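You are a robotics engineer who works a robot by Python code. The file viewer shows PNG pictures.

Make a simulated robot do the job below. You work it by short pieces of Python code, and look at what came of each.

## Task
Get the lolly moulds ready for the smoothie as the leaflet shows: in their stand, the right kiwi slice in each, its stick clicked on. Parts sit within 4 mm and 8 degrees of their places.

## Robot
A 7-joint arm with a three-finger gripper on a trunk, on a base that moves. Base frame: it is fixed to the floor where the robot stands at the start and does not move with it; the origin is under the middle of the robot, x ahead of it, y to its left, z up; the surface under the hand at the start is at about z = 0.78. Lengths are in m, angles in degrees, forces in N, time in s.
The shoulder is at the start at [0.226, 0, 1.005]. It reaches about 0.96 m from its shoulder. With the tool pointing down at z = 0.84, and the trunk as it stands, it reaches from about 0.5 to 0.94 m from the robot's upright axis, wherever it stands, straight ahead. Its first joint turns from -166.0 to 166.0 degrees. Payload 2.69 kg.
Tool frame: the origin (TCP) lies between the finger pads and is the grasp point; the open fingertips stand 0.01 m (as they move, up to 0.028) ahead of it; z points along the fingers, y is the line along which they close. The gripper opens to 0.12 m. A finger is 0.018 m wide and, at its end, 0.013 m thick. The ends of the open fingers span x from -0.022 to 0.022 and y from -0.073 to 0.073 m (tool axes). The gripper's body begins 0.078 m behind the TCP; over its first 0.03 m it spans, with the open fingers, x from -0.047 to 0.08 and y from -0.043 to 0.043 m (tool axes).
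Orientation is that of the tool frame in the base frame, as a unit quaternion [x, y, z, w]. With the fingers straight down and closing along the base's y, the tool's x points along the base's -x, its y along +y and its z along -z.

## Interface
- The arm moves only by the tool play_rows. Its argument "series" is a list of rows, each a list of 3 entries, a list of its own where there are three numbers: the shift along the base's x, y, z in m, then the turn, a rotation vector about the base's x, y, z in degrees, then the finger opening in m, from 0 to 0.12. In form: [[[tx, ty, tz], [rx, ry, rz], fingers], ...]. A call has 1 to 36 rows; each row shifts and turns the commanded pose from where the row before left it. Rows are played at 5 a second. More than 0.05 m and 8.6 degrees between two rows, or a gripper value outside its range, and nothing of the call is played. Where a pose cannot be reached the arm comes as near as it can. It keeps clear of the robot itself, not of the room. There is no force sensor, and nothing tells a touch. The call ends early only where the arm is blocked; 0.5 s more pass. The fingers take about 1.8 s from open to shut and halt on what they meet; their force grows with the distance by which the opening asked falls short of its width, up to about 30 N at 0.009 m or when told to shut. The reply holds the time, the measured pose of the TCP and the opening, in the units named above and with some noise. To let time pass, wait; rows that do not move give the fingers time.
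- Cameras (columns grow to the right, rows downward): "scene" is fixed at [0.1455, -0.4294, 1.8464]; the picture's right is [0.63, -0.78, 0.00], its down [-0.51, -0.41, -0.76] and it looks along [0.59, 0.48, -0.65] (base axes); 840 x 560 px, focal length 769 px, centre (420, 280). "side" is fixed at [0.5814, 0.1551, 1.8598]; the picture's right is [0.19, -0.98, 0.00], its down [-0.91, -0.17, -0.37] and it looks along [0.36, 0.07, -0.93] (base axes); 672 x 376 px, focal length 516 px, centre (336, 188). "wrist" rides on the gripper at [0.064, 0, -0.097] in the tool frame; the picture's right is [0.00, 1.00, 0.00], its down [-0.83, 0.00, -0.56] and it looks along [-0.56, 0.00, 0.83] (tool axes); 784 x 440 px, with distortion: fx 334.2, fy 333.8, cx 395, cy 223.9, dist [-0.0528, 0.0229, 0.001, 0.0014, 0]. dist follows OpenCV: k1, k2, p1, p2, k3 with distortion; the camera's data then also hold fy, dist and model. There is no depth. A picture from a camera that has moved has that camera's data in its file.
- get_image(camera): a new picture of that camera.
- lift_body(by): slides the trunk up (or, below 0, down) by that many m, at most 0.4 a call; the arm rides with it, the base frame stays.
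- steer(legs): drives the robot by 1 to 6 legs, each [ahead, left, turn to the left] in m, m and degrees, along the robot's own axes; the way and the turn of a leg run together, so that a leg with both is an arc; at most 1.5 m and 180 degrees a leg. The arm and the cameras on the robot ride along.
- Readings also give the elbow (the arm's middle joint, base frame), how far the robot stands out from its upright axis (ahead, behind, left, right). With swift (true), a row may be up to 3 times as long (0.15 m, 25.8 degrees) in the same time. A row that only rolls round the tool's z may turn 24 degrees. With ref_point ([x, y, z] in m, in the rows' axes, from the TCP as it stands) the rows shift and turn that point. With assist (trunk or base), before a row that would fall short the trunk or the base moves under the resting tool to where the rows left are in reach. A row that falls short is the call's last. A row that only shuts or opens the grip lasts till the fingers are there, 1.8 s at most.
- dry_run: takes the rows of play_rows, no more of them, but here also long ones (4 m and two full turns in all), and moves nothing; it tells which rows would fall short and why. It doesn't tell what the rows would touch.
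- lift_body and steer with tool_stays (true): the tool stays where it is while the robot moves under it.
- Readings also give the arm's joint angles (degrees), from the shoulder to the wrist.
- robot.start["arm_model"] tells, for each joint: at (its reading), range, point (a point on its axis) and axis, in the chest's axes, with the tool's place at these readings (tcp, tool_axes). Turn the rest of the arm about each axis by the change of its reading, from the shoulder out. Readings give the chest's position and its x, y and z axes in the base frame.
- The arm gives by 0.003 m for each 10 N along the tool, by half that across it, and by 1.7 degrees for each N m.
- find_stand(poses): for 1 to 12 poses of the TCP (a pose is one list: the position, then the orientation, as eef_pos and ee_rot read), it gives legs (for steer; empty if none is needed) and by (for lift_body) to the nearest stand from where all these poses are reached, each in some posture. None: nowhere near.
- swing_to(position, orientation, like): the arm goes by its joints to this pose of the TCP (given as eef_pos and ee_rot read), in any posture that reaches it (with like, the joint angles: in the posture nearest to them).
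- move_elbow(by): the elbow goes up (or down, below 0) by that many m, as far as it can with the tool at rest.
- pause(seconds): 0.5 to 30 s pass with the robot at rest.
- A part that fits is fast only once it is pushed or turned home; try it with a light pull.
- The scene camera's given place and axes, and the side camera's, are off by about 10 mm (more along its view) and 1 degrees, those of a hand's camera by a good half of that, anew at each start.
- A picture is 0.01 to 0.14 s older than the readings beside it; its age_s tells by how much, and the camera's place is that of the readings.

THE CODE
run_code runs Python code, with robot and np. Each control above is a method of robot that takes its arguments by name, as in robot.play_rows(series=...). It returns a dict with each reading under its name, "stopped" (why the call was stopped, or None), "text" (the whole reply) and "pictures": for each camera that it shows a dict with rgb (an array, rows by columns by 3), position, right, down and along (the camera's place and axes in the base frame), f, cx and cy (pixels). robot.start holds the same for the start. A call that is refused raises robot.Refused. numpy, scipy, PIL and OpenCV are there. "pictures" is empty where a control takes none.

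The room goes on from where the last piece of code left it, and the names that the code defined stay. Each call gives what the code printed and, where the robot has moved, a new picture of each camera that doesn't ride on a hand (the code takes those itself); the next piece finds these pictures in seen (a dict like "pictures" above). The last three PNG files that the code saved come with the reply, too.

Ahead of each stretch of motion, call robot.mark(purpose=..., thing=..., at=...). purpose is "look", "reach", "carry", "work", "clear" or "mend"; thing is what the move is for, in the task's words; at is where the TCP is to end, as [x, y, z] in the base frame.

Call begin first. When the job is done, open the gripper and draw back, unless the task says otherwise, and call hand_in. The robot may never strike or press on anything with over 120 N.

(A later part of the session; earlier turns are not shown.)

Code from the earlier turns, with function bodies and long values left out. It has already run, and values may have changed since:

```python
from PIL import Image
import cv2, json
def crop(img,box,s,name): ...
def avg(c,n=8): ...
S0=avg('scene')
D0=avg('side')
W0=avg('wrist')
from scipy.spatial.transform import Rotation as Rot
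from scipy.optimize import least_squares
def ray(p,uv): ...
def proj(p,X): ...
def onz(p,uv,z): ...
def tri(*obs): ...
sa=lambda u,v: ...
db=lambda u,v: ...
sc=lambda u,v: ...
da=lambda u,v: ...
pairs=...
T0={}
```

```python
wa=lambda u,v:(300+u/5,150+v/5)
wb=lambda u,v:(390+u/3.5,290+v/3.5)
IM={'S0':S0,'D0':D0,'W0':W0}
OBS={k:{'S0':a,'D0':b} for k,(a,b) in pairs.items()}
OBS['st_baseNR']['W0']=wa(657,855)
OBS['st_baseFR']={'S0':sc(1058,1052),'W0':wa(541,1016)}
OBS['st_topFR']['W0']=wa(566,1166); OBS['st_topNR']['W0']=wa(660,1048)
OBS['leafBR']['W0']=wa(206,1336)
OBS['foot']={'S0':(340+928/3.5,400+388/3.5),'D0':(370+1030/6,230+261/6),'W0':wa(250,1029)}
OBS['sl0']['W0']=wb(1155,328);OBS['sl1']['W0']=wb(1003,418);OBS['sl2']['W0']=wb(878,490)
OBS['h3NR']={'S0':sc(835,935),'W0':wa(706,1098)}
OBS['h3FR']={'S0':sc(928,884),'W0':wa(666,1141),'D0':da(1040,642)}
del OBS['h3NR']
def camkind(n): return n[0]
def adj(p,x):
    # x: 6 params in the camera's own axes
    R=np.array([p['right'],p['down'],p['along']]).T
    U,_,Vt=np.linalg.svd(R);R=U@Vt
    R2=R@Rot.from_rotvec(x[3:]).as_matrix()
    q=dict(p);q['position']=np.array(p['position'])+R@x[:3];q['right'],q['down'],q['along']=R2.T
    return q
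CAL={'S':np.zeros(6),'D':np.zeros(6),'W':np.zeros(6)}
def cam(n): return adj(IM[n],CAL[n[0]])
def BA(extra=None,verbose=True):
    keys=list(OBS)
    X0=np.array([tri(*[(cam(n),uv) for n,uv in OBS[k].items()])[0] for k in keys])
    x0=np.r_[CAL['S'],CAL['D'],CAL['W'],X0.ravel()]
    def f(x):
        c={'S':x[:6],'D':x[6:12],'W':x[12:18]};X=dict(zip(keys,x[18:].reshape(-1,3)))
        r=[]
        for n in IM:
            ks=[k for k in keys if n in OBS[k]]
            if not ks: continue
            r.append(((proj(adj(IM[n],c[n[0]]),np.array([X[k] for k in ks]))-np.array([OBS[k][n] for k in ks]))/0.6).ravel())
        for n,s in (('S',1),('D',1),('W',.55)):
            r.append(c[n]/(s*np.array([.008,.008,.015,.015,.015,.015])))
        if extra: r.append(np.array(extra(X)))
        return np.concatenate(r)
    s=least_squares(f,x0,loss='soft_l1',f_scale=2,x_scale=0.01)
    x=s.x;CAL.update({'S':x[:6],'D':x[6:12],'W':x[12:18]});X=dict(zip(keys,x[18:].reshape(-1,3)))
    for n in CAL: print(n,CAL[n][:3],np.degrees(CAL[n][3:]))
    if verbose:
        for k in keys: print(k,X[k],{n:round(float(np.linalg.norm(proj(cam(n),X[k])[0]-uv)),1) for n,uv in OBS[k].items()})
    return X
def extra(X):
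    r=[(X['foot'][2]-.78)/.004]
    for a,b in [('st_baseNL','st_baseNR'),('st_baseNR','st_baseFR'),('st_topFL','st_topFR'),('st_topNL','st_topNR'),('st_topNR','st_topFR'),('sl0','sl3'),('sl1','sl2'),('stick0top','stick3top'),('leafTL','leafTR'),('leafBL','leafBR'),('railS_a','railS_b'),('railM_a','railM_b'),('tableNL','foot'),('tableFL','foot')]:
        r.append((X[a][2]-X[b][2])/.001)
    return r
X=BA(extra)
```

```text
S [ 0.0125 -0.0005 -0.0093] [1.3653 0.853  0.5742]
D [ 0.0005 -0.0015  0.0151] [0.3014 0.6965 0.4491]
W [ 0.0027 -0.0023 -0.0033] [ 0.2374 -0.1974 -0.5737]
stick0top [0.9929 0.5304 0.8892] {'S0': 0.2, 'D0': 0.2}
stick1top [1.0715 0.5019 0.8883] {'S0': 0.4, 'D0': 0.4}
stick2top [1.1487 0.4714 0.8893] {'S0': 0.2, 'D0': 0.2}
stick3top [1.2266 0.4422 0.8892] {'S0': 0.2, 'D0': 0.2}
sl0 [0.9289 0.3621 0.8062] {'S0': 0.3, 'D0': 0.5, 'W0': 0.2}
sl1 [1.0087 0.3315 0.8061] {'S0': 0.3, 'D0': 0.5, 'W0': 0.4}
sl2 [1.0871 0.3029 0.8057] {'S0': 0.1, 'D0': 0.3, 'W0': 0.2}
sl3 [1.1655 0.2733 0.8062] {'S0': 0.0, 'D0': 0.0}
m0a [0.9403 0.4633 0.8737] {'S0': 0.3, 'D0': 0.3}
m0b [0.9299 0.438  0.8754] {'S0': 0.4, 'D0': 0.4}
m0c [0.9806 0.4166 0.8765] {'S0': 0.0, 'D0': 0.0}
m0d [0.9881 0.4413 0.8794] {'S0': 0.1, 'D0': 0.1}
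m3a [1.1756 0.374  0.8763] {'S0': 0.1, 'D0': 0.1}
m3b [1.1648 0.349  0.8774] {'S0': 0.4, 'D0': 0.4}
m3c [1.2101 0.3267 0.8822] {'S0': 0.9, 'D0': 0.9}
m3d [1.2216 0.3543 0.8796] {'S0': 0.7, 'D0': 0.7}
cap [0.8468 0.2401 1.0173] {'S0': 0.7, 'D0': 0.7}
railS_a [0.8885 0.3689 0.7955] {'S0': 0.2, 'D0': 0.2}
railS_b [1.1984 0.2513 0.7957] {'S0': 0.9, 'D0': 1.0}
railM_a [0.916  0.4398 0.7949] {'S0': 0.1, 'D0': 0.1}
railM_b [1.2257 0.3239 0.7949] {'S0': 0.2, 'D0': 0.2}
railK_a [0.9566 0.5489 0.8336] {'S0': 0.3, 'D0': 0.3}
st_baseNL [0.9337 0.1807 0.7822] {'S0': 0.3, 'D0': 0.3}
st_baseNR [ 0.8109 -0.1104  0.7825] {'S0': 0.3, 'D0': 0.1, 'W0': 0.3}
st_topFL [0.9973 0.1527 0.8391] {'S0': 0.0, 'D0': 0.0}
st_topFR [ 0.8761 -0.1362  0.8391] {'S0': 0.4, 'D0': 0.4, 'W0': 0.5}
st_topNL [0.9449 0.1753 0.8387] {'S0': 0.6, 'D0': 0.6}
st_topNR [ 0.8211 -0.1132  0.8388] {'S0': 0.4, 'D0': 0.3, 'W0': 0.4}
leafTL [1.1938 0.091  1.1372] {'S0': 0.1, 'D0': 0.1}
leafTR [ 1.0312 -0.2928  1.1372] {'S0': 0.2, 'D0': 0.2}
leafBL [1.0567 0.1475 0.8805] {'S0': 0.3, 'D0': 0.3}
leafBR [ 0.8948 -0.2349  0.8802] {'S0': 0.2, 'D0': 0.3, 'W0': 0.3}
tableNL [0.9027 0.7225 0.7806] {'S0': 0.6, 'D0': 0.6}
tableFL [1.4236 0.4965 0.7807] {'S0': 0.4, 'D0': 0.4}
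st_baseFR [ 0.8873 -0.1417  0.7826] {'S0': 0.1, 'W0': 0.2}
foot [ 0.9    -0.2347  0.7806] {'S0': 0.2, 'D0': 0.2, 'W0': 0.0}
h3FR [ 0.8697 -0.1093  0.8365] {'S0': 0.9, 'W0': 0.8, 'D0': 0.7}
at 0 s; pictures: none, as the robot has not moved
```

```python
TY=np.radians(-23); U=np.array([np.cos(TY),np.sin(TY),0]); V=np.array([-np.sin(TY),np.cos(TY),0]); Z=np.array([0,0,1.])
uvz=lambda p:np.array([np.dot(p,U),np.dot(p,V),p[2]])
xyz=lambda u,v,z:u*U+v*V+z*Z
for k in ['cap','tableNL','tableFL','leafTL','leafBL','sl0','sl3','stick0top','stick3top','st_topFL','st_topNR']: print(k,uvz(X[k]))
for z in [1.3,1.35,1.4,1.45,1.5]:
    print(z,uvz(onz(cam('S0'),(512,0),z)),uvz(onz(cam('S0'),(840,184),z)),uvz(onz(cam('D0'),(672,4),z)),uvz(onz(cam('D0'),(661,0),z)))
print('wall floor',uvz(onz(cam('S0'),(110,557),0)),uvz(onz(cam('S0'),(270,483),0)),uvz(onz(cam('D0'),(185,285),0)))
AM=robot.start['arm_model']
def fk(q,chest=np.zeros(3),Rc=np.eye(3)):
    R=np.eye(3);t=np.zeros(3);pts=[]
    for i in range(7):
        a=np.array(AM['axis'][i]);a=a/np.linalg.norm(a);p=np.array(AM['point'][i])
        pts.append(R@p+t)
        Ri=Rot.from_rotvec(a*np.radians(q[i]-AM['at'][i])).as_matrix()
        t=t+R@(p-Ri@p);R=R@Ri
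    pts.append(R@np.array(AM['tcp'])+t)
    return np.array(pts)@Rc.T+chest, Rc@R@np.array(AM['tool_axes']).T
r=robot.dry_run(series=[[[0.2,0.2,0],[0,0,0],0.12]]); print(r)
def quat(yaw): return (Rot.from_euler('z',yaw,degrees=True)*Rot.from_quat([0,1,0,0])).as_quat()
poses=[list(X[k]*[1,1,0]+[0,0,z])+list(quat(-21)) for k,z in [('sl0',.815),('sl3',.815),('stick0top',.87),('stick3top',.87)]]+[list(xyz(.83,v,.9))+list(quat(67)) for v in (.26,.485)]
print(robot.find_stand(poses=[[float(a) for a in p] for p in poses]))
```

```text
cap [0.6857 0.5519 1.0173]
tableNL [0.5486 1.0178 0.7806]
tableFL [1.1164 1.0133 0.7807]
leafTL [1.0633 0.5502 1.1372]
leafBL [0.915  0.5487 0.8805]
sl0 [0.7136 0.6963 0.8062]
sl3 [0.966  0.7069 0.8062]
stick0top [0.7067 0.8762 0.8892]
stick3top [0.9563 0.8863 0.8892]
st_topFL [0.8583 0.5303 0.8391]
st_topNR [0.8    0.2166 0.8388]
1.3 [1.2315 0.933  1.3   ] [1.225  0.1454 1.3   ] [1.1386 0.2581 1.3   ] [1.137  0.2729 1.3   ]
1.35 [1.1481 0.8169 1.35  ] [1.1423 0.1005 1.35  ] [1.0784 0.2687 1.35  ] [1.0769 0.2821 1.35  ]
1.4 [1.0648 0.7009 1.4   ] [1.0595 0.0557 1.4   ] [1.0182 0.2792 1.4   ] [1.0168 0.2913 1.4   ]
1.45 [0.9814 0.5848 1.45  ] [0.9767 0.0109 1.45  ] [0.9579 0.2898 1.45  ] [0.9568 0.3005 1.45  ]
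1.5 [0.898  0.4688 1.5   ] [ 0.8939 -0.0339  1.5   ] [0.8977 0.3003 1.5   ] [0.8967 0.3097 1.5   ]
wall floor [ 0.1294  1.0078 -0.    ] [0.5803 1.0253 0.    ] [0.505  1.0149 0.    ]
{'stopped': None, 'text': 'every row is in reach', 'every row is in reach': '', 'pictures': {}}
{'stopped': None, 'text': 'legs: [[0.45, 0.375, 0.0]]\nby: -0.1', 'legs': [[0.45, 0.375, 0.0]], 'by': -0.1, 'pictures': {}}
at 0 s; pictures: scene, side
```

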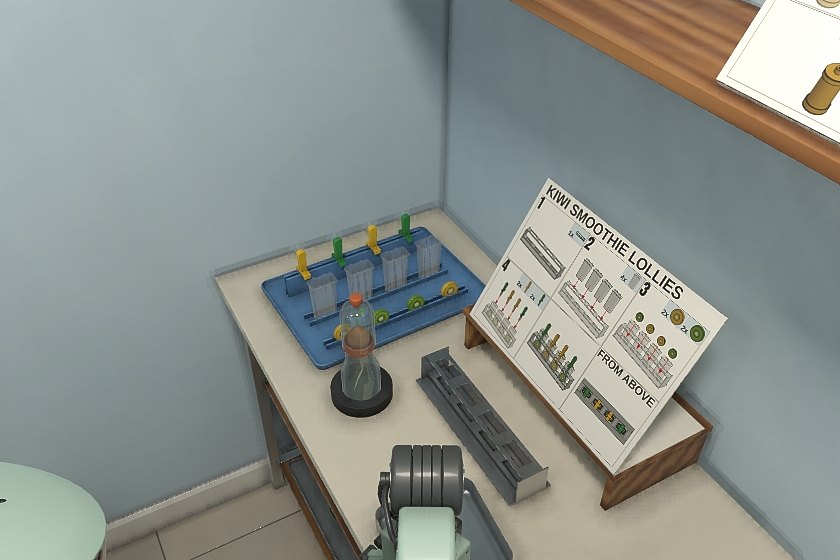

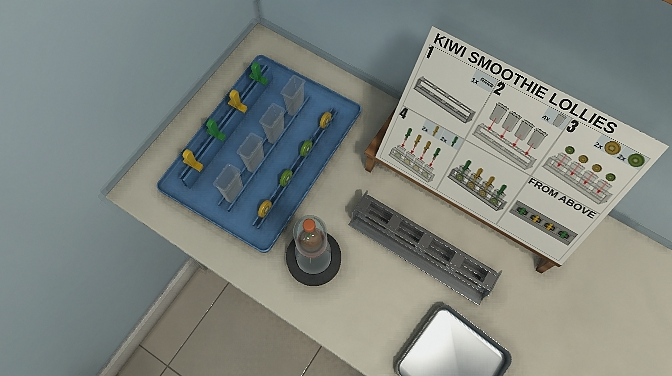

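```python
crop(W0['rgb'],(584,0,784,200),5,'a.png')
for uv in [(727,0),(733,15),(750,21),(783,18)]:
    print(uv,[uvz(onz(cam('W0'),uv,z)) for z in (0,.15,.3)])
for z in (1.1,1.3,1.5): print(onz(cam('S0'),(0,502),z),onz(cam('S0'),(105,530),z))
def Rtool(yaw): return Rot.from_quat(quat(yaw)).as_matrix()
rng=np.array(AM['range'])
def ik(p,R,q0,chest,Rc,q2=None,ez=None):
    def f(q):
        pts,Rt=fk(q,chest,Rc)
        r=list((pts[7]-p)*1000)+list(Rot.from_matrix(Rt@R.T).as_rotvec()*300)
        if q2 is not None: r.append((q[1]-q2)*.1)
        if ez is not None: r.append((pts[3][2]-ez)*50)
        return np.r_[r,(q-q0)*.002]
    s=least_squares(f,np.clip(q0,rng[:,0]+.1,rng[:,1]-.1),bounds=(rng[:,0],rng[:,1]))
    return s.x,np.linalg.norm(s.fun[:3])
def segdist(a,b,c):
    t=np.clip(np.dot(c-a,b-a)/np.dot(b-a,b-a),0,1);return np.linalg.norm(a+t*(b-a)-c)
def vase_clear(pts):
    c=X['cap']-[0,0,.03]
    return [round(segdist(pts[i],pts[j],c)-.035,3) for i,j in ((1,3),(3,5),(5,7))]
def study(ub,vb,hd,dz=0,q2=None,ez=None):
    Rc=Rot.from_euler('z',hd,degrees=True).as_matrix();ch=xyz(ub,vb,1.005+dz)+Rc@[.125,0,0]
    q=np.array(AM['at'])
    for nm,p,yaw in [('m0',xyz(.712,.78,.86),-21),('m3',xyz(.961,.79,.86),-21),('sl0',xyz(.714,.696,.82),-21),('sl1',xyz(.8,.7,.82),-21),('sl3',xyz(.966,.707,.82),-21),('k0',xyz(.707,.876,.87),-21),('k3',xyz(.956,.886,.87),-21),('h0',xyz(.83,.485,.86),67),('h3',xyz(.83,.26,.86),67),('h0',xyz(.83,.485,.86),-113),('h3',xyz(.83,.26,.86),-113)]:
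        q,e=ik(p,Rtool(yaw),q,ch,Rc,q2,ez);pts,_=fk(q,ch,Rc)
        print(nm,yaw,q.round(0),round(e,1),'elb',uvz(pts[3]).round(2),vase_clear(pts))
study(.13,.61,-23,0.0,q2=103);print();study(.13,.61,-23,0.0,q2=118)
```

```text
(727, 0) [array([0.0762, 0.8425, 0.    ]), array([0.1281, 0.7304, 0.15  ]), array([0.18  , 0.6183, 0.3   ])]
(733, 15) [array([0.0935, 0.8901, 0.    ]), array([0.1431, 0.7716, 0.15  ]), array([0.1927, 0.653 , 0.3   ])]
(750, 21) [array([0.0854, 0.9468, 0.    ]), array([0.136 , 0.8205, 0.15  ]), array([0.1867, 0.6943, 0.3   ])]
(783, 18) [array([0.0476, 1.0218, 0.    ]), array([0.1034, 0.8854, 0.15  ]), array([0.1592, 0.749 , 0.3   ])]
[0.2597 0.2508 1.1   ] [0.3124 0.1257 1.1   ]
[0.2301 0.0664 1.3   ] [ 0.2688 -0.0255  1.3   ]
[ 0.2005 -0.118   1.5   ] [ 0.2251 -0.1766  1.5   ]
m0 -21 [ 38. 103. -82. 123. -75.  89. -96.] 0.0 elb [0.65 0.42 1.09] [np.float64(0.121), np.float64(0.071), np.float64(0.195)]
m3 -21 [  17.  103.  -95.   67.  -76.   91. -133.] 0.0 elb [0.7  0.54 1.08] [np.float64(0.055), np.float64(0.063), np.float64(0.329)]
sl0 -21 [  52.  103.  -87.  129.  -78.   84. -105.] 0.0 elb [0.6  0.35 1.09] [np.float64(0.179), np.float64(0.048), np.float64(0.112)]
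sl1 -21 [  46.  103.  -91.  113.  -78.   84. -115.] 0.0 elb [0.63 0.38 1.09] [np.float64(0.151), np.float64(0.053), np.float64(0.152)]
sl3 -21 [  27.  103. -100.   73.  -75.   85. -138.] 0.0 elb [0.68 0.48 1.08] [np.float64(0.073), np.float64(0.07), np.float64(0.285)]
k0 -21 [ 21. 103. -83. 114. -75.  91. -89.] 0.0 elb [0.69 0.51 1.09] [np.float64(0.067), np.float64(0.07), np.float64(0.29)]
k3 -21 [   3.  103.  -96.   56.  -76.   92. -130.] 0.0 elb [0.71 0.62 1.08] [np.float64(0.078), np.float64(0.086), np.float64(0.395)]
h0 67 [  64.  124. -109.  136. -108.   56. -172.] 114.7 elb [0.52 0.35 1.2 ] [np.float64(0.247), np.float64(-0.002), np.float64(0.008)]
h3 67 [  71.  124. -147.   82. -164.  -44. -153.] 69.3 elb [0.48 0.32 1.18] [np.float64(0.266), np.float64(0.3), np.float64(0.344)]
h0 -113 [ 68. 103. -87. 104. -77.  90. -54.] 0.0 elb [0.52 0.3  1.09] [np.float64(0.238), np.float64(0.134), np.float64(0.124)]
h3 -113 [ 77. 103. -92.  80. -77.  90. -87.] 0.0 elb [0.47 0.28 1.08] [np.float64(0.264), np.float64(0.268), np.float64(0.291)]

m0 -21 [  39.  118.  -90.  123.  -66.   75. -101.] 0.0 elb [0.62 0.44 1.17] [np.float64(0.171), np.float64(0.123), np.float64(0.195)]
m3 -21 [  12.  118. -121.   67.  -51.   77. -140.] 0.0 elb [0.68 0.57 1.16] [np.float64(0.124), np.float64(0.135), np.float64(0.329)]
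sl0 -21 [  52.  118.  -95.  129.  -70.   69. -109.] 0.0 elb [0.58 0.38 1.17] [np.float64(0.206), np.float64(0.08), np.float64(0.112)]
sl1 -21 [  44.  118. -102.  113.  -67.   70. -120.] 0.0 elb [0.61 0.41 1.17] [np.float64(0.181), np.float64(0.088), np.float64(0.152)]
sl3 -21 [  21.  118. -124.   73.  -51.   70. -145.] 0.0 elb [0.67 0.52 1.16] [np.float64(0.124), np.float64(0.121), np.float64(0.285)]
k0 -21 [ 22. 118. -93. 114. -65.  77. -94.] 0.0 elb [0.66 0.52 1.17] [np.float64(0.139), np.float64(0.142), np.float64(0.29)]
k3 -21 [  -3.  118. -129.   56.  -44.   78. -138.] 0.0 elb [0.68 0.66 1.15] [np.float64(0.145), np.float64(0.161), np.float64(0.395)]
h0 67 [  64.  124. -109.  136. -108.   56. -172.] 114.7 elb [0.52 0.35 1.2 ] [np.float64(0.247), np.float64(-0.002), np.float64(0.008)]
h3 67 [  71.  124. -147.   82. -164.  -44. -153.] 69.3 elb [0.48 0.32 1.18] [np.float64(0.266), np.float64(0.3), np.float64(0.344)]
h0 -113 [ 67. 118. -99. 104. -64.  76. -59.] 0.0 elb [0.51 0.33 1.17] [np.float64(0.248), np.float64(0.142), np.float64(0.124)]
h3 -113 [  74.  118. -111.   80.  -58.   76.  -93.] 0.0 elb [0.48 0.31 1.16] [np.float64(0.264), np.float64(0.269), np.float64(0.291)]
at 0 s; pictures: a.png
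```

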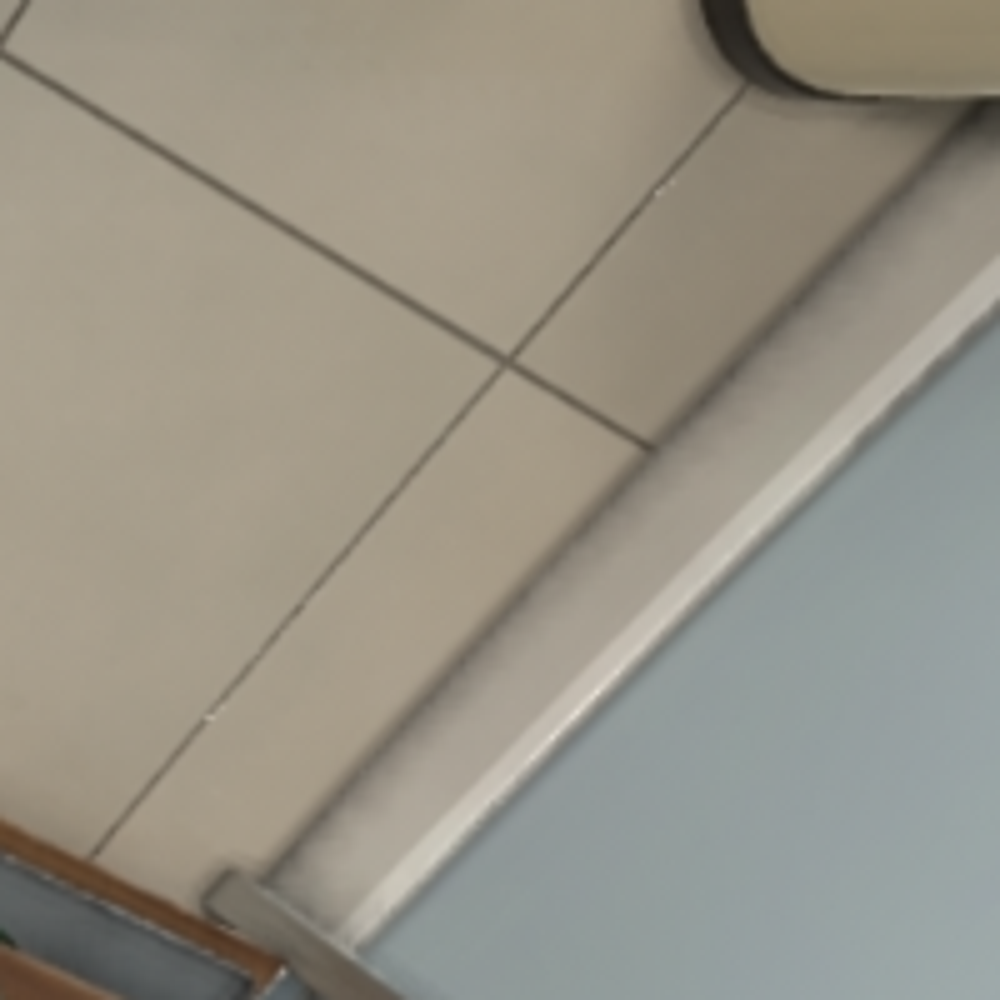

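```python
pts=np.array([uvz(onz(cam('W0'),(584+a/5,b/5),0.0))[:2] for a,b in [(700,2),(702,20),(708,42),(722,63),(750,84),(790,96),(835,100)]])
print(pts)
s=least_squares(lambda c:np.linalg.norm(pts-c[:2],axis=1)-c[2],[0,.88,.12]);print(s.x,s.fun)
print('skirting',[uvz(onz(cam('W0'),(584+a/5,b/5),0.0))[:2] for a,b in [(655,450),(960,115),(275,865)]])
print('leg',uvz(onz(cam('W0'),(584+205/5,900/5),0.0)),uvz(onz(cam('W0'),(584+235/5,872/5),0.0)))
def study(ub,vb,hd,dz=0,q2=None,ez=None):
    Rc=Rot.from_euler('z',hd,degrees=True).as_matrix();ch=xyz(ub,vb,1.005+dz)+Rc@[.125,0,0]
    q=np.array(AM['at'])
    for nm,p,yaw in [('m0',xyz(.712,.78,.86),-21),('m3',xyz(.961,.79,.86),-21),('sl0',xyz(.714,.696,.82),-21),('sl1',xyz(.8,.7,.82),-21),('sl3',xyz(.966,.707,.82),-21),('k0',xyz(.707,.876,.87),-21),('k3',xyz(.956,.886,.87),-21),('k3up',xyz(.956,.886,1.0),-21),('h0',xyz(.83,.485,.86),-113),('h3',xyz(.83,.26,.86),-113)]:
        q,e=ik(p,Rtool(yaw),q,ch,Rc,q2,ez);pts,_=fk(q,ch,Rc)
        print(nm,yaw,q.round(0),round(e,1),'elb',uvz(pts[3]).round(2),np.array(vase_clear(pts)))
for a in [(.19,.47,0),(.19,.47,15)]:
    print(a);study(*a,q2=116)
```

```text
[[0.0799 0.8359]
 [0.0851 0.8446]
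 [0.0908 0.857 ]
 [0.0945 0.8732]
 [0.0954 0.8967]
 [0.0908 0.9224]
 [0.0827 0.9469]]
[-0.0186  0.8928  0.1143] [-0.0006  0.      0.0007  0.0005 -0.0003 -0.001   0.0006]
skirting [array([0.2527, 1.025 ]), array([0.0621, 1.0167]), array([0.5692, 1.025 ])]
leg [0.6121 0.9988 0.    ] [0.5856 1.0022 0.    ]
(0.19, 0.47, 0)
m0 -21 [ 53. 116. -88. 125. -67.  77. -90.] 0.0 elb [0.69 0.43 1.16] [0.139 0.115 0.195]
m3 -21 [  35.  116. -112.   74.  -58.   78. -128.] 0.0 elb [0.73 0.52 1.15] [0.1   0.135 0.329]
sl0 -21 [ 68. 116. -92. 133. -72.  71. -97.] 0.0 elb [0.65 0.36 1.16] [0.174 0.073 0.112]
sl1 -21 [  62.  116.  -98.  118.  -70.   71. -108.] 0.0 elb [0.67 0.38 1.16] [0.16  0.092 0.152]
sl3 -21 [  45.  116. -115.   82.  -59.   72. -133.] 0.0 elb [0.72 0.46 1.15] [0.113 0.133 0.285]
k0 -21 [ 36. 116. -92. 113. -66.  79. -85.] 0.0 elb [0.72 0.52 1.16] [0.109 0.136 0.29 ]
k3 -21 [  19.  116. -119.   61.  -53.   80. -127.] 0.0 elb [0.73 0.61 1.15] [0.103 0.14  0.395]
k3up -21 [  17.  116. -101.   47.  -64.  100. -129.] 0.0 elb [0.72 0.62 1.16] [0.114 0.153 0.395]
h0 -113 [ 92. 116. -93. 115. -67.  77. -47.] 0.0 elb [0.55 0.27 1.16] [0.229 0.15  0.124]
h3 -113 [ 105.  116. -101.   96.  -65.   78.  -81.] 0.0 elb [0.47 0.24 1.16] [0.248 0.291 0.291]
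(0.19, 0.47, 15)
m0 -21 [ 77. 116. -88. 125. -67.  77. -98.] 0.0 elb [0.64 0.43 1.16] [0.158 0.116 0.195]
m3 -21 [  53.  116. -114.   71.  -57.   78. -136.] 0.0 elb [0.69 0.55 1.15] [0.111 0.127 0.329]
sl0 -21 [  91.  116.  -93.  131.  -72.   71. -107.] 0.0 elb [0.59 0.37 1.16] [0.196 0.075 0.112]
sl1 -21 [  83.  116.  -99.  115.  -69.   72. -117.] 0.0 elb [0.62 0.4  1.16] [0.172 0.085 0.152]
sl3 -21 [  62.  116. -118.   77.  -57.   72. -141.] 0.0 elb [0.68 0.5  1.15] [0.115 0.117 0.285]
k0 -21 [ 60. 116. -91. 116. -66.  79. -91.] 0.0 elb [0.68 0.52 1.16] [0.124 0.133 0.29 ]
k3 -21 [  39.  116. -120.   60.  -52.   80. -133.] 0.0 elb [0.7  0.63 1.15] [0.126 0.145 0.395]
k3up -21 [  37.  116. -102.   46.  -63.  100. -135.] 0.0 elb [0.69 0.65 1.16] [0.14  0.161 0.395]
h0 -113 [107. 116. -96. 106. -66.  77. -57.] 0.0 elb [0.52 0.32 1.16] [0.241 0.142 0.124]
h3 -113 [ 115.  116. -107.   83.  -61.   78.  -91.] 0.0 elb [0.47 0.3  1.15] [0.259 0.272 0.291]
at 0 s; pictures: none, as the robot has not moved
```

```python
for a in [(.22,.43,-23),(.22,.43,-10)]:
    print(a);study(*a,q2=116)
# lower shelf front edge
for uv in [(283,25),(640,200)]:
    print([uvz(onz(cam('W0'),uv,z)) for z in (.1,.2,.3,.4)])
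crop(W0['rgb'],(140,0,784,300),2.2,'a.png')
```

```text
(0.22, 0.43, -23)
m0 -21 [  6. 116. -93. 114. -67.  77. -77.] 0.0 elb [0.77 0.43 1.16] [0.136 0.125 0.195]
m3 -21 [  -4.  116. -116.   68.  -56.   78. -119.] 0.0 elb [0.77 0.49 1.15] [0.108 0.157 0.329]
sl0 -21 [ 20. 116. -94. 128. -71.  71. -78.] 0.0 elb [0.76 0.35 1.16] [0.169 0.081 0.112]
sl1 -21 [  19.  116. -100.  115.  -69.   72.  -92.] 0.0 elb [0.76 0.35 1.16] [0.167 0.113 0.152]
sl3 -21 [   8.  116. -115.   81.  -59.   72. -120.] 0.0 elb [0.78 0.41 1.15] [0.138 0.17  0.285]
k0 -21 [-10. 116. -98.  98. -65.  79. -78.] 0.0 elb [0.76 0.52 1.16] [0.103 0.142 0.29 ]
k3 -21 [ -27.  116. -139.   45.  -37.   80. -127.] 0.0 elb [0.73 0.6  1.14] [0.082 0.131 0.395]
k3up -21 [ -37.  116. -147.   17.  -30.  101. -136.] 0.0 elb [0.7  0.65 1.13] [0.092 0.142 0.395]
h0 -113 [ 57. 116. -88. 124. -67.  77. -25.] 0.0 elb [0.65 0.18 1.16] [0.232 0.157 0.124]
h3 -113 [ 85. 116. -91. 118. -67.  77. -60.] 0.0 elb [0.51 0.11 1.16] [0.235 0.308 0.291]
(0.22, 0.43, -10)
m0 -21 [ 29. 116. -90. 121. -67.  77. -79.] 0.0 elb [0.76 0.43 1.16] [0.126 0.123 0.195]
m3 -21 [  17.  116. -111.   75.  -59.   78. -119.] 0.0 elb [0.77 0.49 1.15] [0.099 0.157 0.329]
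sl0 -21 [ 43. 116. -92. 133. -72.  71. -82.] 0.0 elb [0.74 0.35 1.16] [0.157 0.078 0.112]
sl1 -21 [ 41. 116. -98. 119. -70.  71. -96.] 0.0 elb [0.74 0.36 1.16] [0.153 0.108 0.152]
sl3 -21 [  29.  116. -112.   86.  -61.   72. -122.] 0.0 elb [0.77 0.42 1.15] [0.123 0.164 0.285]
k0 -21 [ 12. 116. -95. 106. -66.  79. -78.] 0.0 elb [0.76 0.52 1.16] [0.096 0.145 0.29 ]
k3 -21 [  -1.  116. -122.   58.  -51.   80. -122.] 0.0 elb [0.75 0.59 1.15] [0.082 0.141 0.395]
k3up -21 [  -3.  116. -104.   43.  -63.  100. -124.] 0.0 elb [0.74 0.6  1.16] [0.09  0.151 0.395]
h0 -113 [ 77. 116. -89. 124. -67.  77. -33.] 0.0 elb [0.61 0.2  1.16] [0.216 0.157 0.124]
h3 -113 [100. 116. -93. 113. -67.  77. -68.] 0.0 elb [0.49 0.16 1.16] [0.222 0.306 0.291]
[array([ 0.6161, -0.2475,  0.1   ]), array([ 0.6005, -0.2213,  0.2   ]), array([ 0.5849, -0.1951,  0.3   ]), array([ 0.5693, -0.1689,  0.4   ])]
[array([0.6352, 1.0161, 0.1   ]), array([0.6176, 0.9167, 0.2   ]), array([0.6001, 0.8173, 0.3   ]), array([0.5826, 0.7179, 0.4   ])]
at 0 s; pictures: a.png
```

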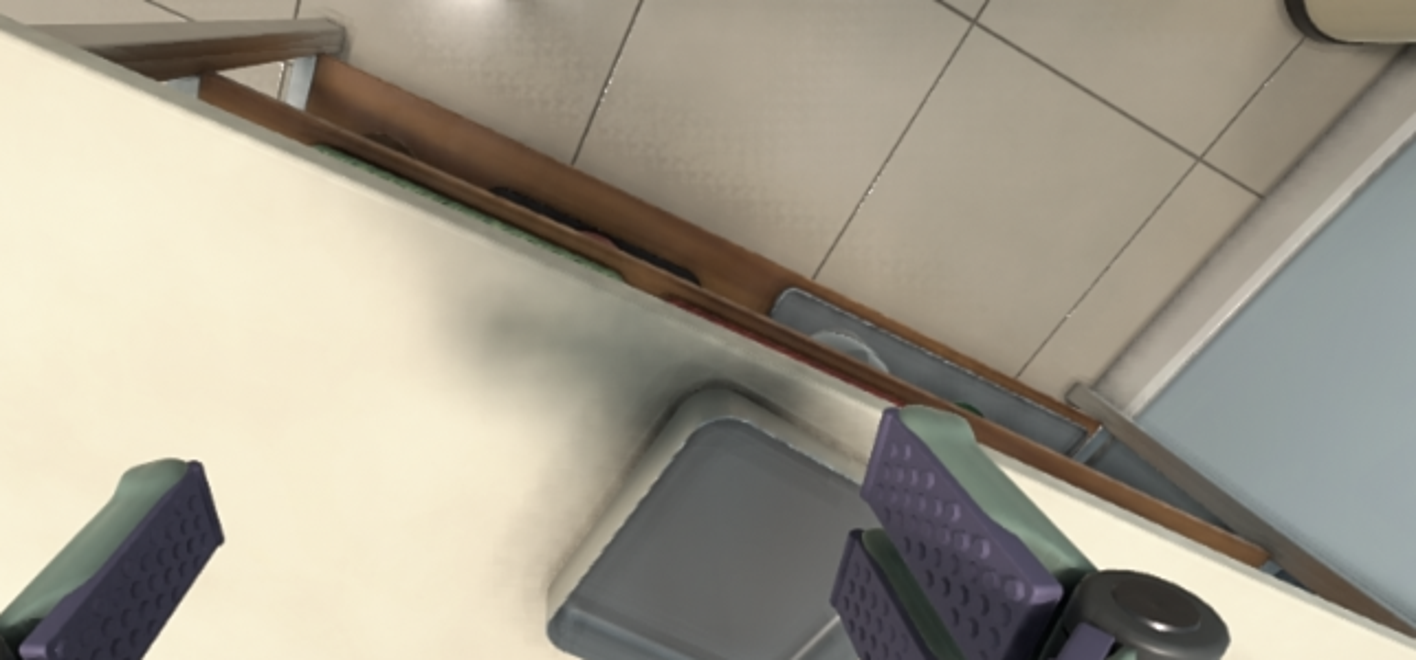

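```python
def rd(r):
    print('stopped',r['stopped'],'t',r['time_s'],'tcp uvz',uvz(np.array(r['eef_pos'])),'rot',Rot.from_matrix(Rot.from_quat(r['ee_rot']).as_matrix()@Rtool(0).T).as_euler('xyz',degrees=True).round(2),'gap',r['finger_gap'])
    print('  q',r['joint angles'],'elbow',uvz(np.array(r['elbow'])),'base',r['robot x, y, heading'],'chest',r['chest position'])
robot.mark(purpose='reach',thing='lolly mould',at=[0.70,0.0,1.007])
r=robot.steer(legs=[[0.221,0.300,-14]]);rd(r)
print(uvz(np.array(r['robot x, y, heading'][:2]+[0])),r['stands out'])
g=robot.get_image(camera='wrist');print(g.keys())
IM['W1']=avg('wrist',4);Image.fromarray(IM['W1']['rgb']).resize((1568,880),Image.BICUBIC).save('a.png')
```

```text
stopped None t 3.0 tcp uvz [0.6477 0.262  1.007 ] rot [  0.     0.   -14.59] gap 0.1204
  q [97.1, 103.3, -55.1, 125.0, -57.6, 108.9, -142.2] elbow [0.3952 0.0423 1.1039] base [0.2587, 0.2723, -14.3] chest [0.3823, 0.2409, 1.0048]
[0.1317 0.3517 0.    ] [0.546, 0.306, 0.306, 0.422]
dict_keys(['stopped', 'text', 'taken', 'pictures'])
at 3 s; pictures: scene, side, a.png
```

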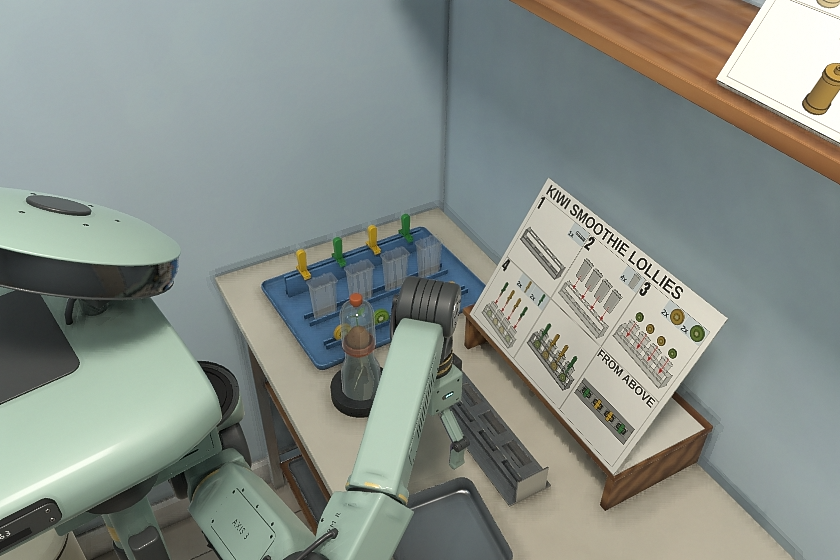

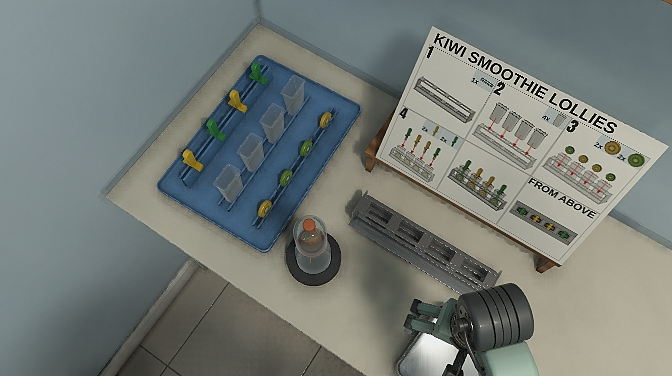

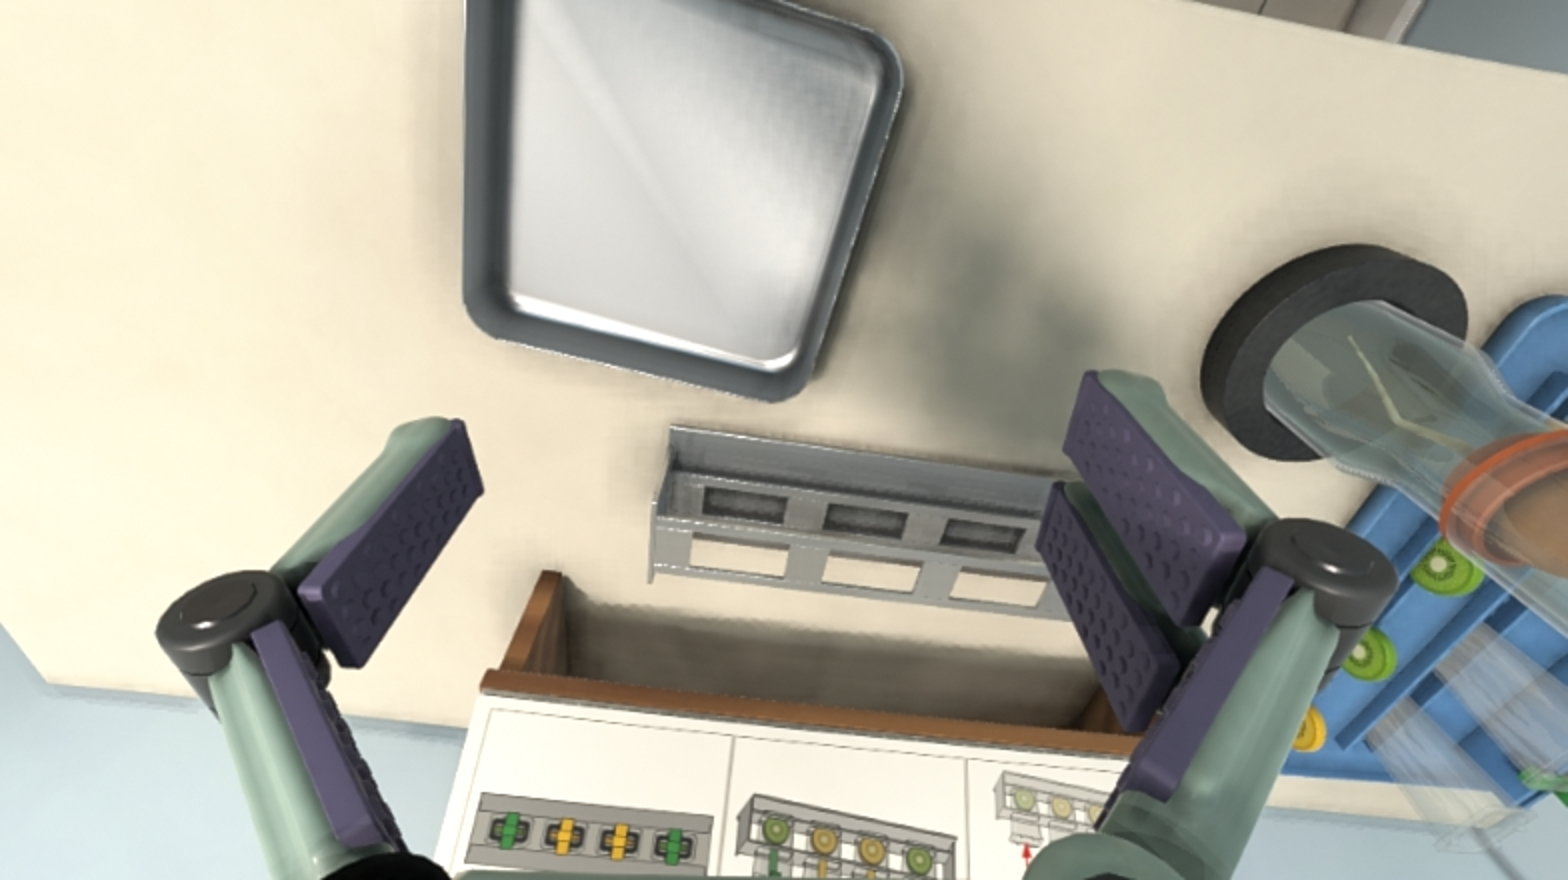

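```python
def avg(c,n=8,show=False):
    ims=[robot.get_image(camera=c)['pictures'][c] for i in range(n)]
    p=dict(ims[-1]); p['rgb']=np.clip(np.mean([i['rgb'].astype(float) for i in ims],0)+.5,0,255).astype(np.uint8)
    for k in ('position','right','down','along'):
        a=np.array([i[k] for i in ims]); p[k]=a.mean(0)
        if show: print(k,a.mean(0),a.std(0))
    return p
IM['W1']=avg('wrist',8,True)
robot.mark(purpose='reach',thing='lolly mould',at=[float(a) for a in xyz(.716,.37,1.007)])
r=robot.steer(legs=[[0.083,0.096,0]]);rd(r)
print(uvz(np.array(r['robot x, y, heading'][:2]+[0])),r['stands out'])
IM['W2']=avg('wrist',8,True);Image.fromarray(IM['W2']['rgb']).resize((1568,880),Image.BICUBIC).save('a.png')
```

```text
position [0.6381 0.0036 1.1037] [0. 0. 0.]
right [0.2464 0.9691 0.0005] [0. 0. 0.]
down [ 0.8051 -0.205   0.5566] [0. 0. 0.]
along [ 0.5396 -0.1368 -0.8308] [0. 0. 0.]
stopped None t 4.7 tcp uvz [0.714  0.3709 1.0068] rot [  0.     0.   -14.48] gap 0.1204
  q [97.1, 103.2, -55.1, 125.0, -57.6, 108.9, -142.2] elbow [0.464  0.1471 1.1067] base [0.3662, 0.3444, -14.3] chest [0.4861, 0.3116, 1.0049]
[0.2025 0.4601 0.    ] [0.546, 0.306, 0.306, 0.421]
position [0.7413 0.0779 1.1036] [0. 0. 0.]
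right [0.2426 0.9701 0.0013] [0. 0. 0.]
down [ 0.8061 -0.2023  0.5561] [0. 0. 0.]
along [ 0.5398 -0.1338 -0.8311] [0. 0. 0.]
at 5 s; pictures: scene, side, a.png
```

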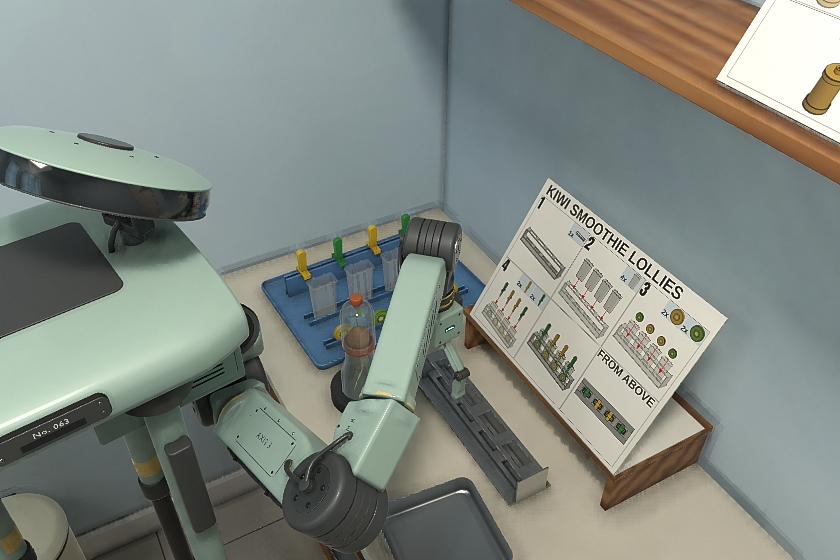

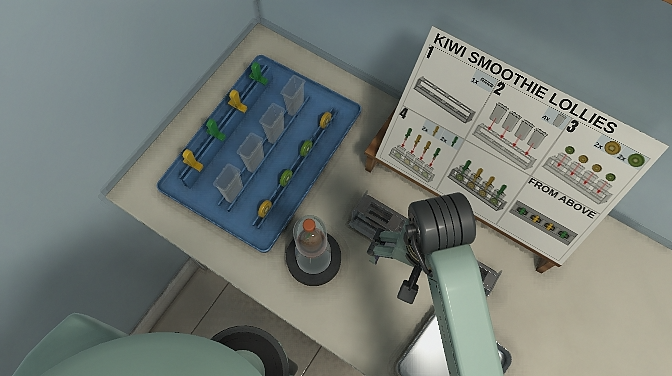

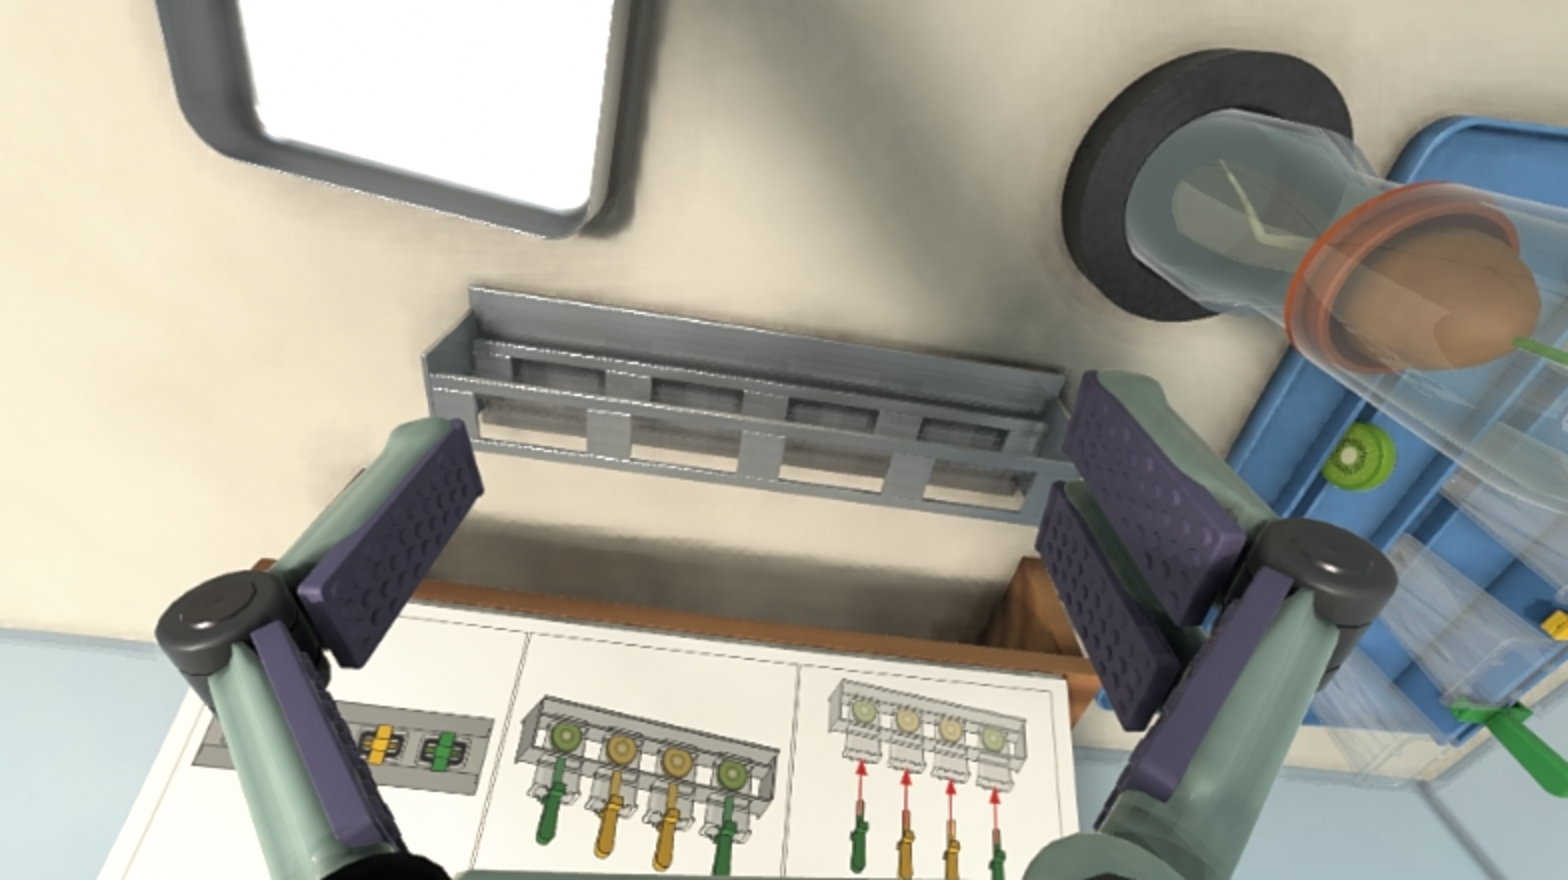

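```python
crop(IM['W2']['rgb'],(200,130,380,250),8,'a.png')
crop(IM['W2']['rgb'],(370,160,550,280),8,'b.png')
im=Image.fromarray(IM['W2']['rgb']).crop((160,325,530,440)).rotate(180);im.resize((im.width*4,im.height*4),Image.BICUBIC).save('c.png')
```

```text
at 5 s; pictures: a.png, b.png, c.png
```

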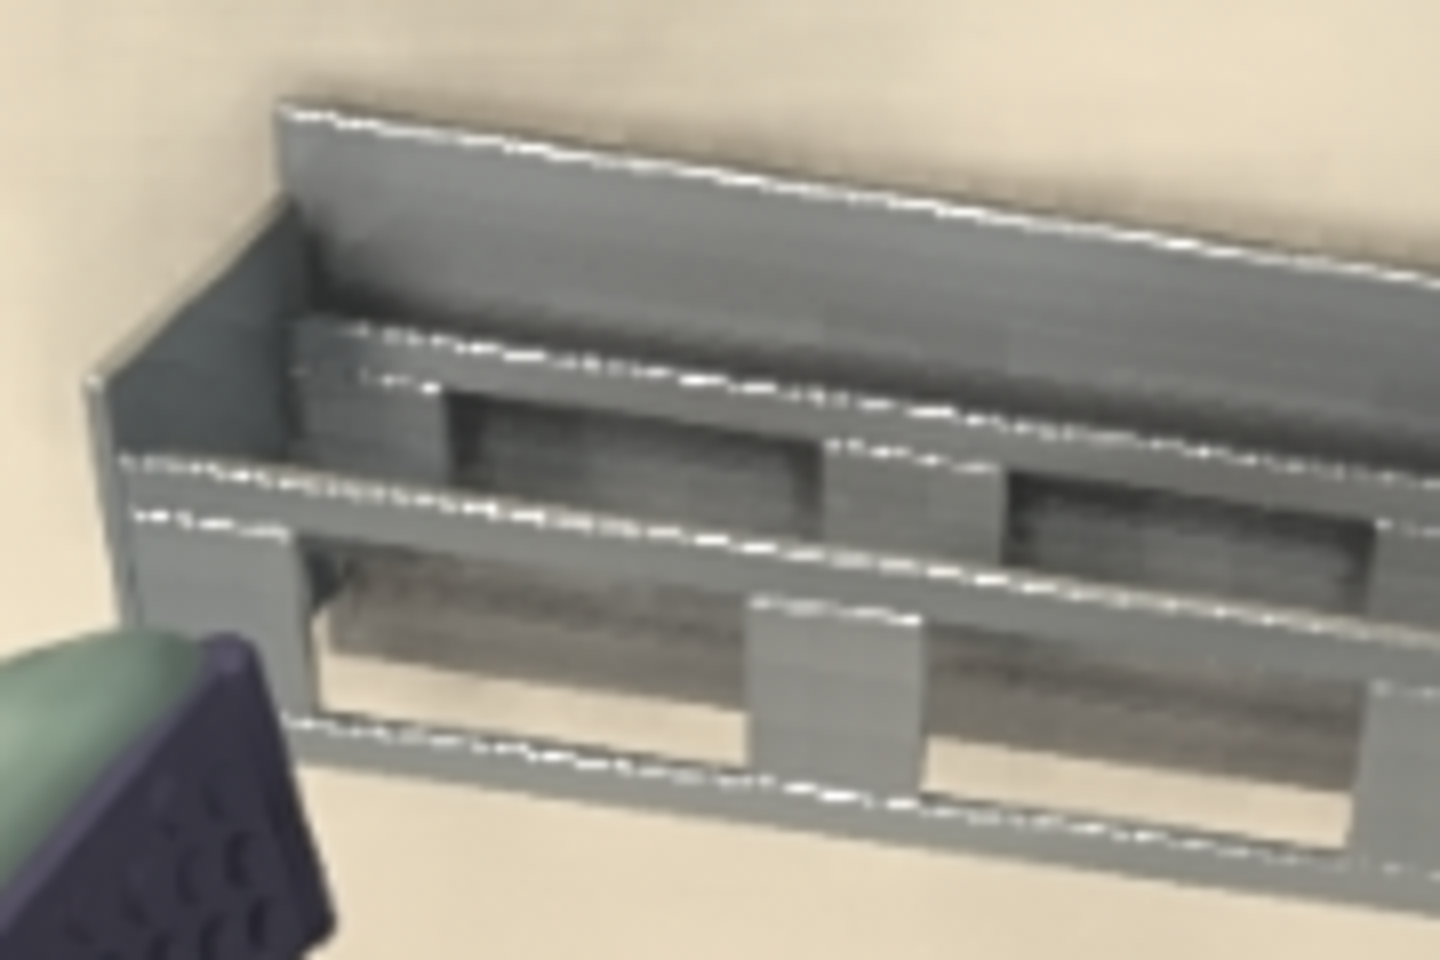

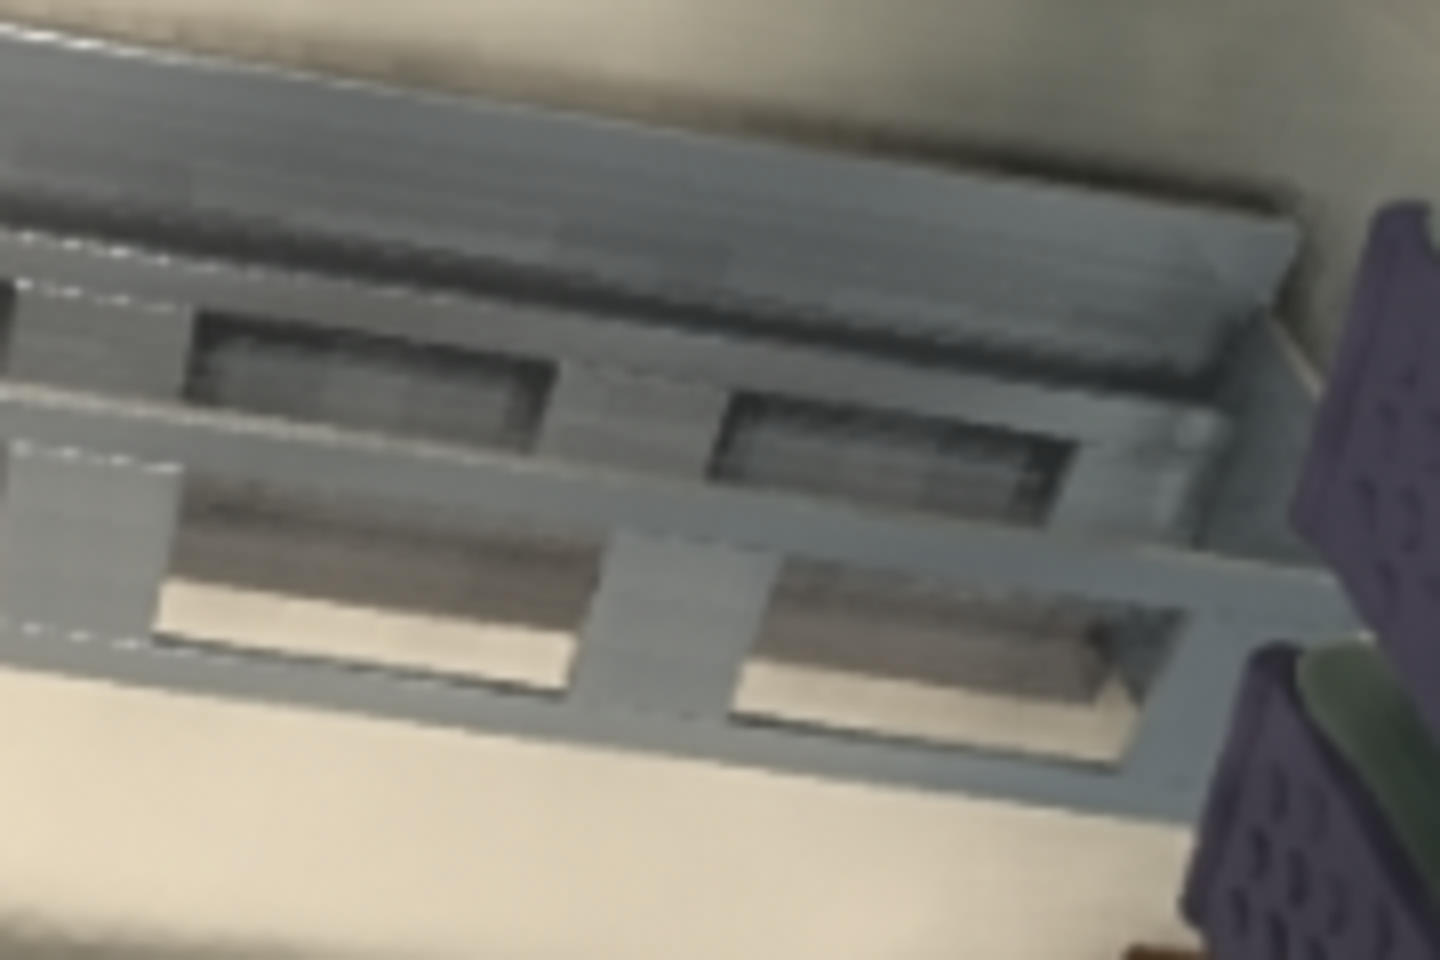

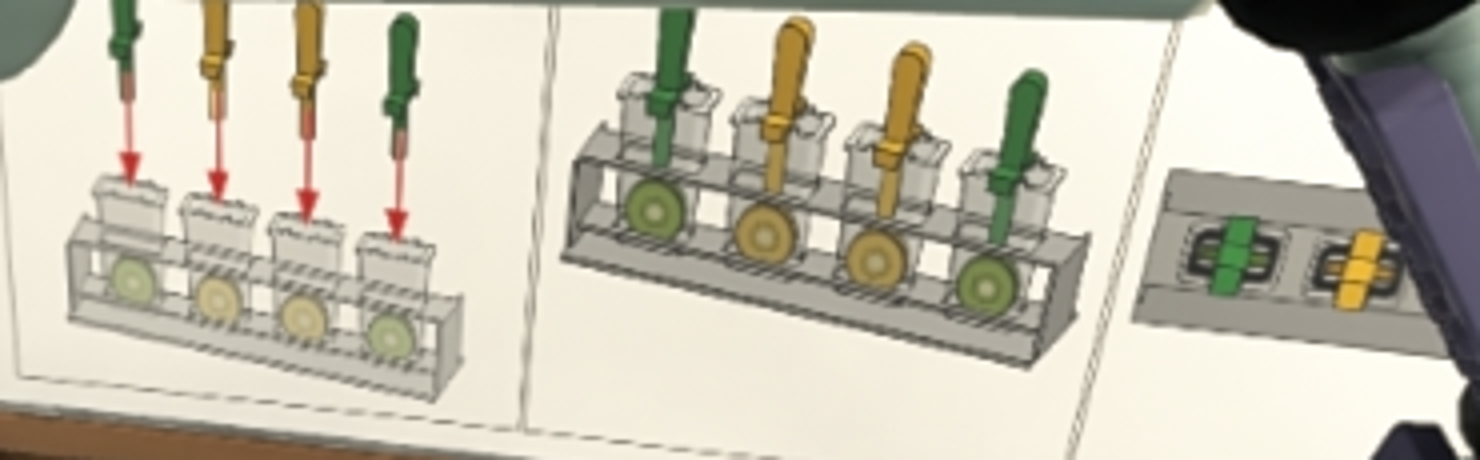

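```python
crop(IM['W1']['rgb'],(310,200,540,320),6,'a.png')
crop(IM['W1']['rgb'],(220,270,600,440),4,'b.png')
crop(IM['W2']['rgb'],(600,190,784,440),5,'c.png')
```

```text
at 5 s; pictures: a.png, b.png, c.png
```

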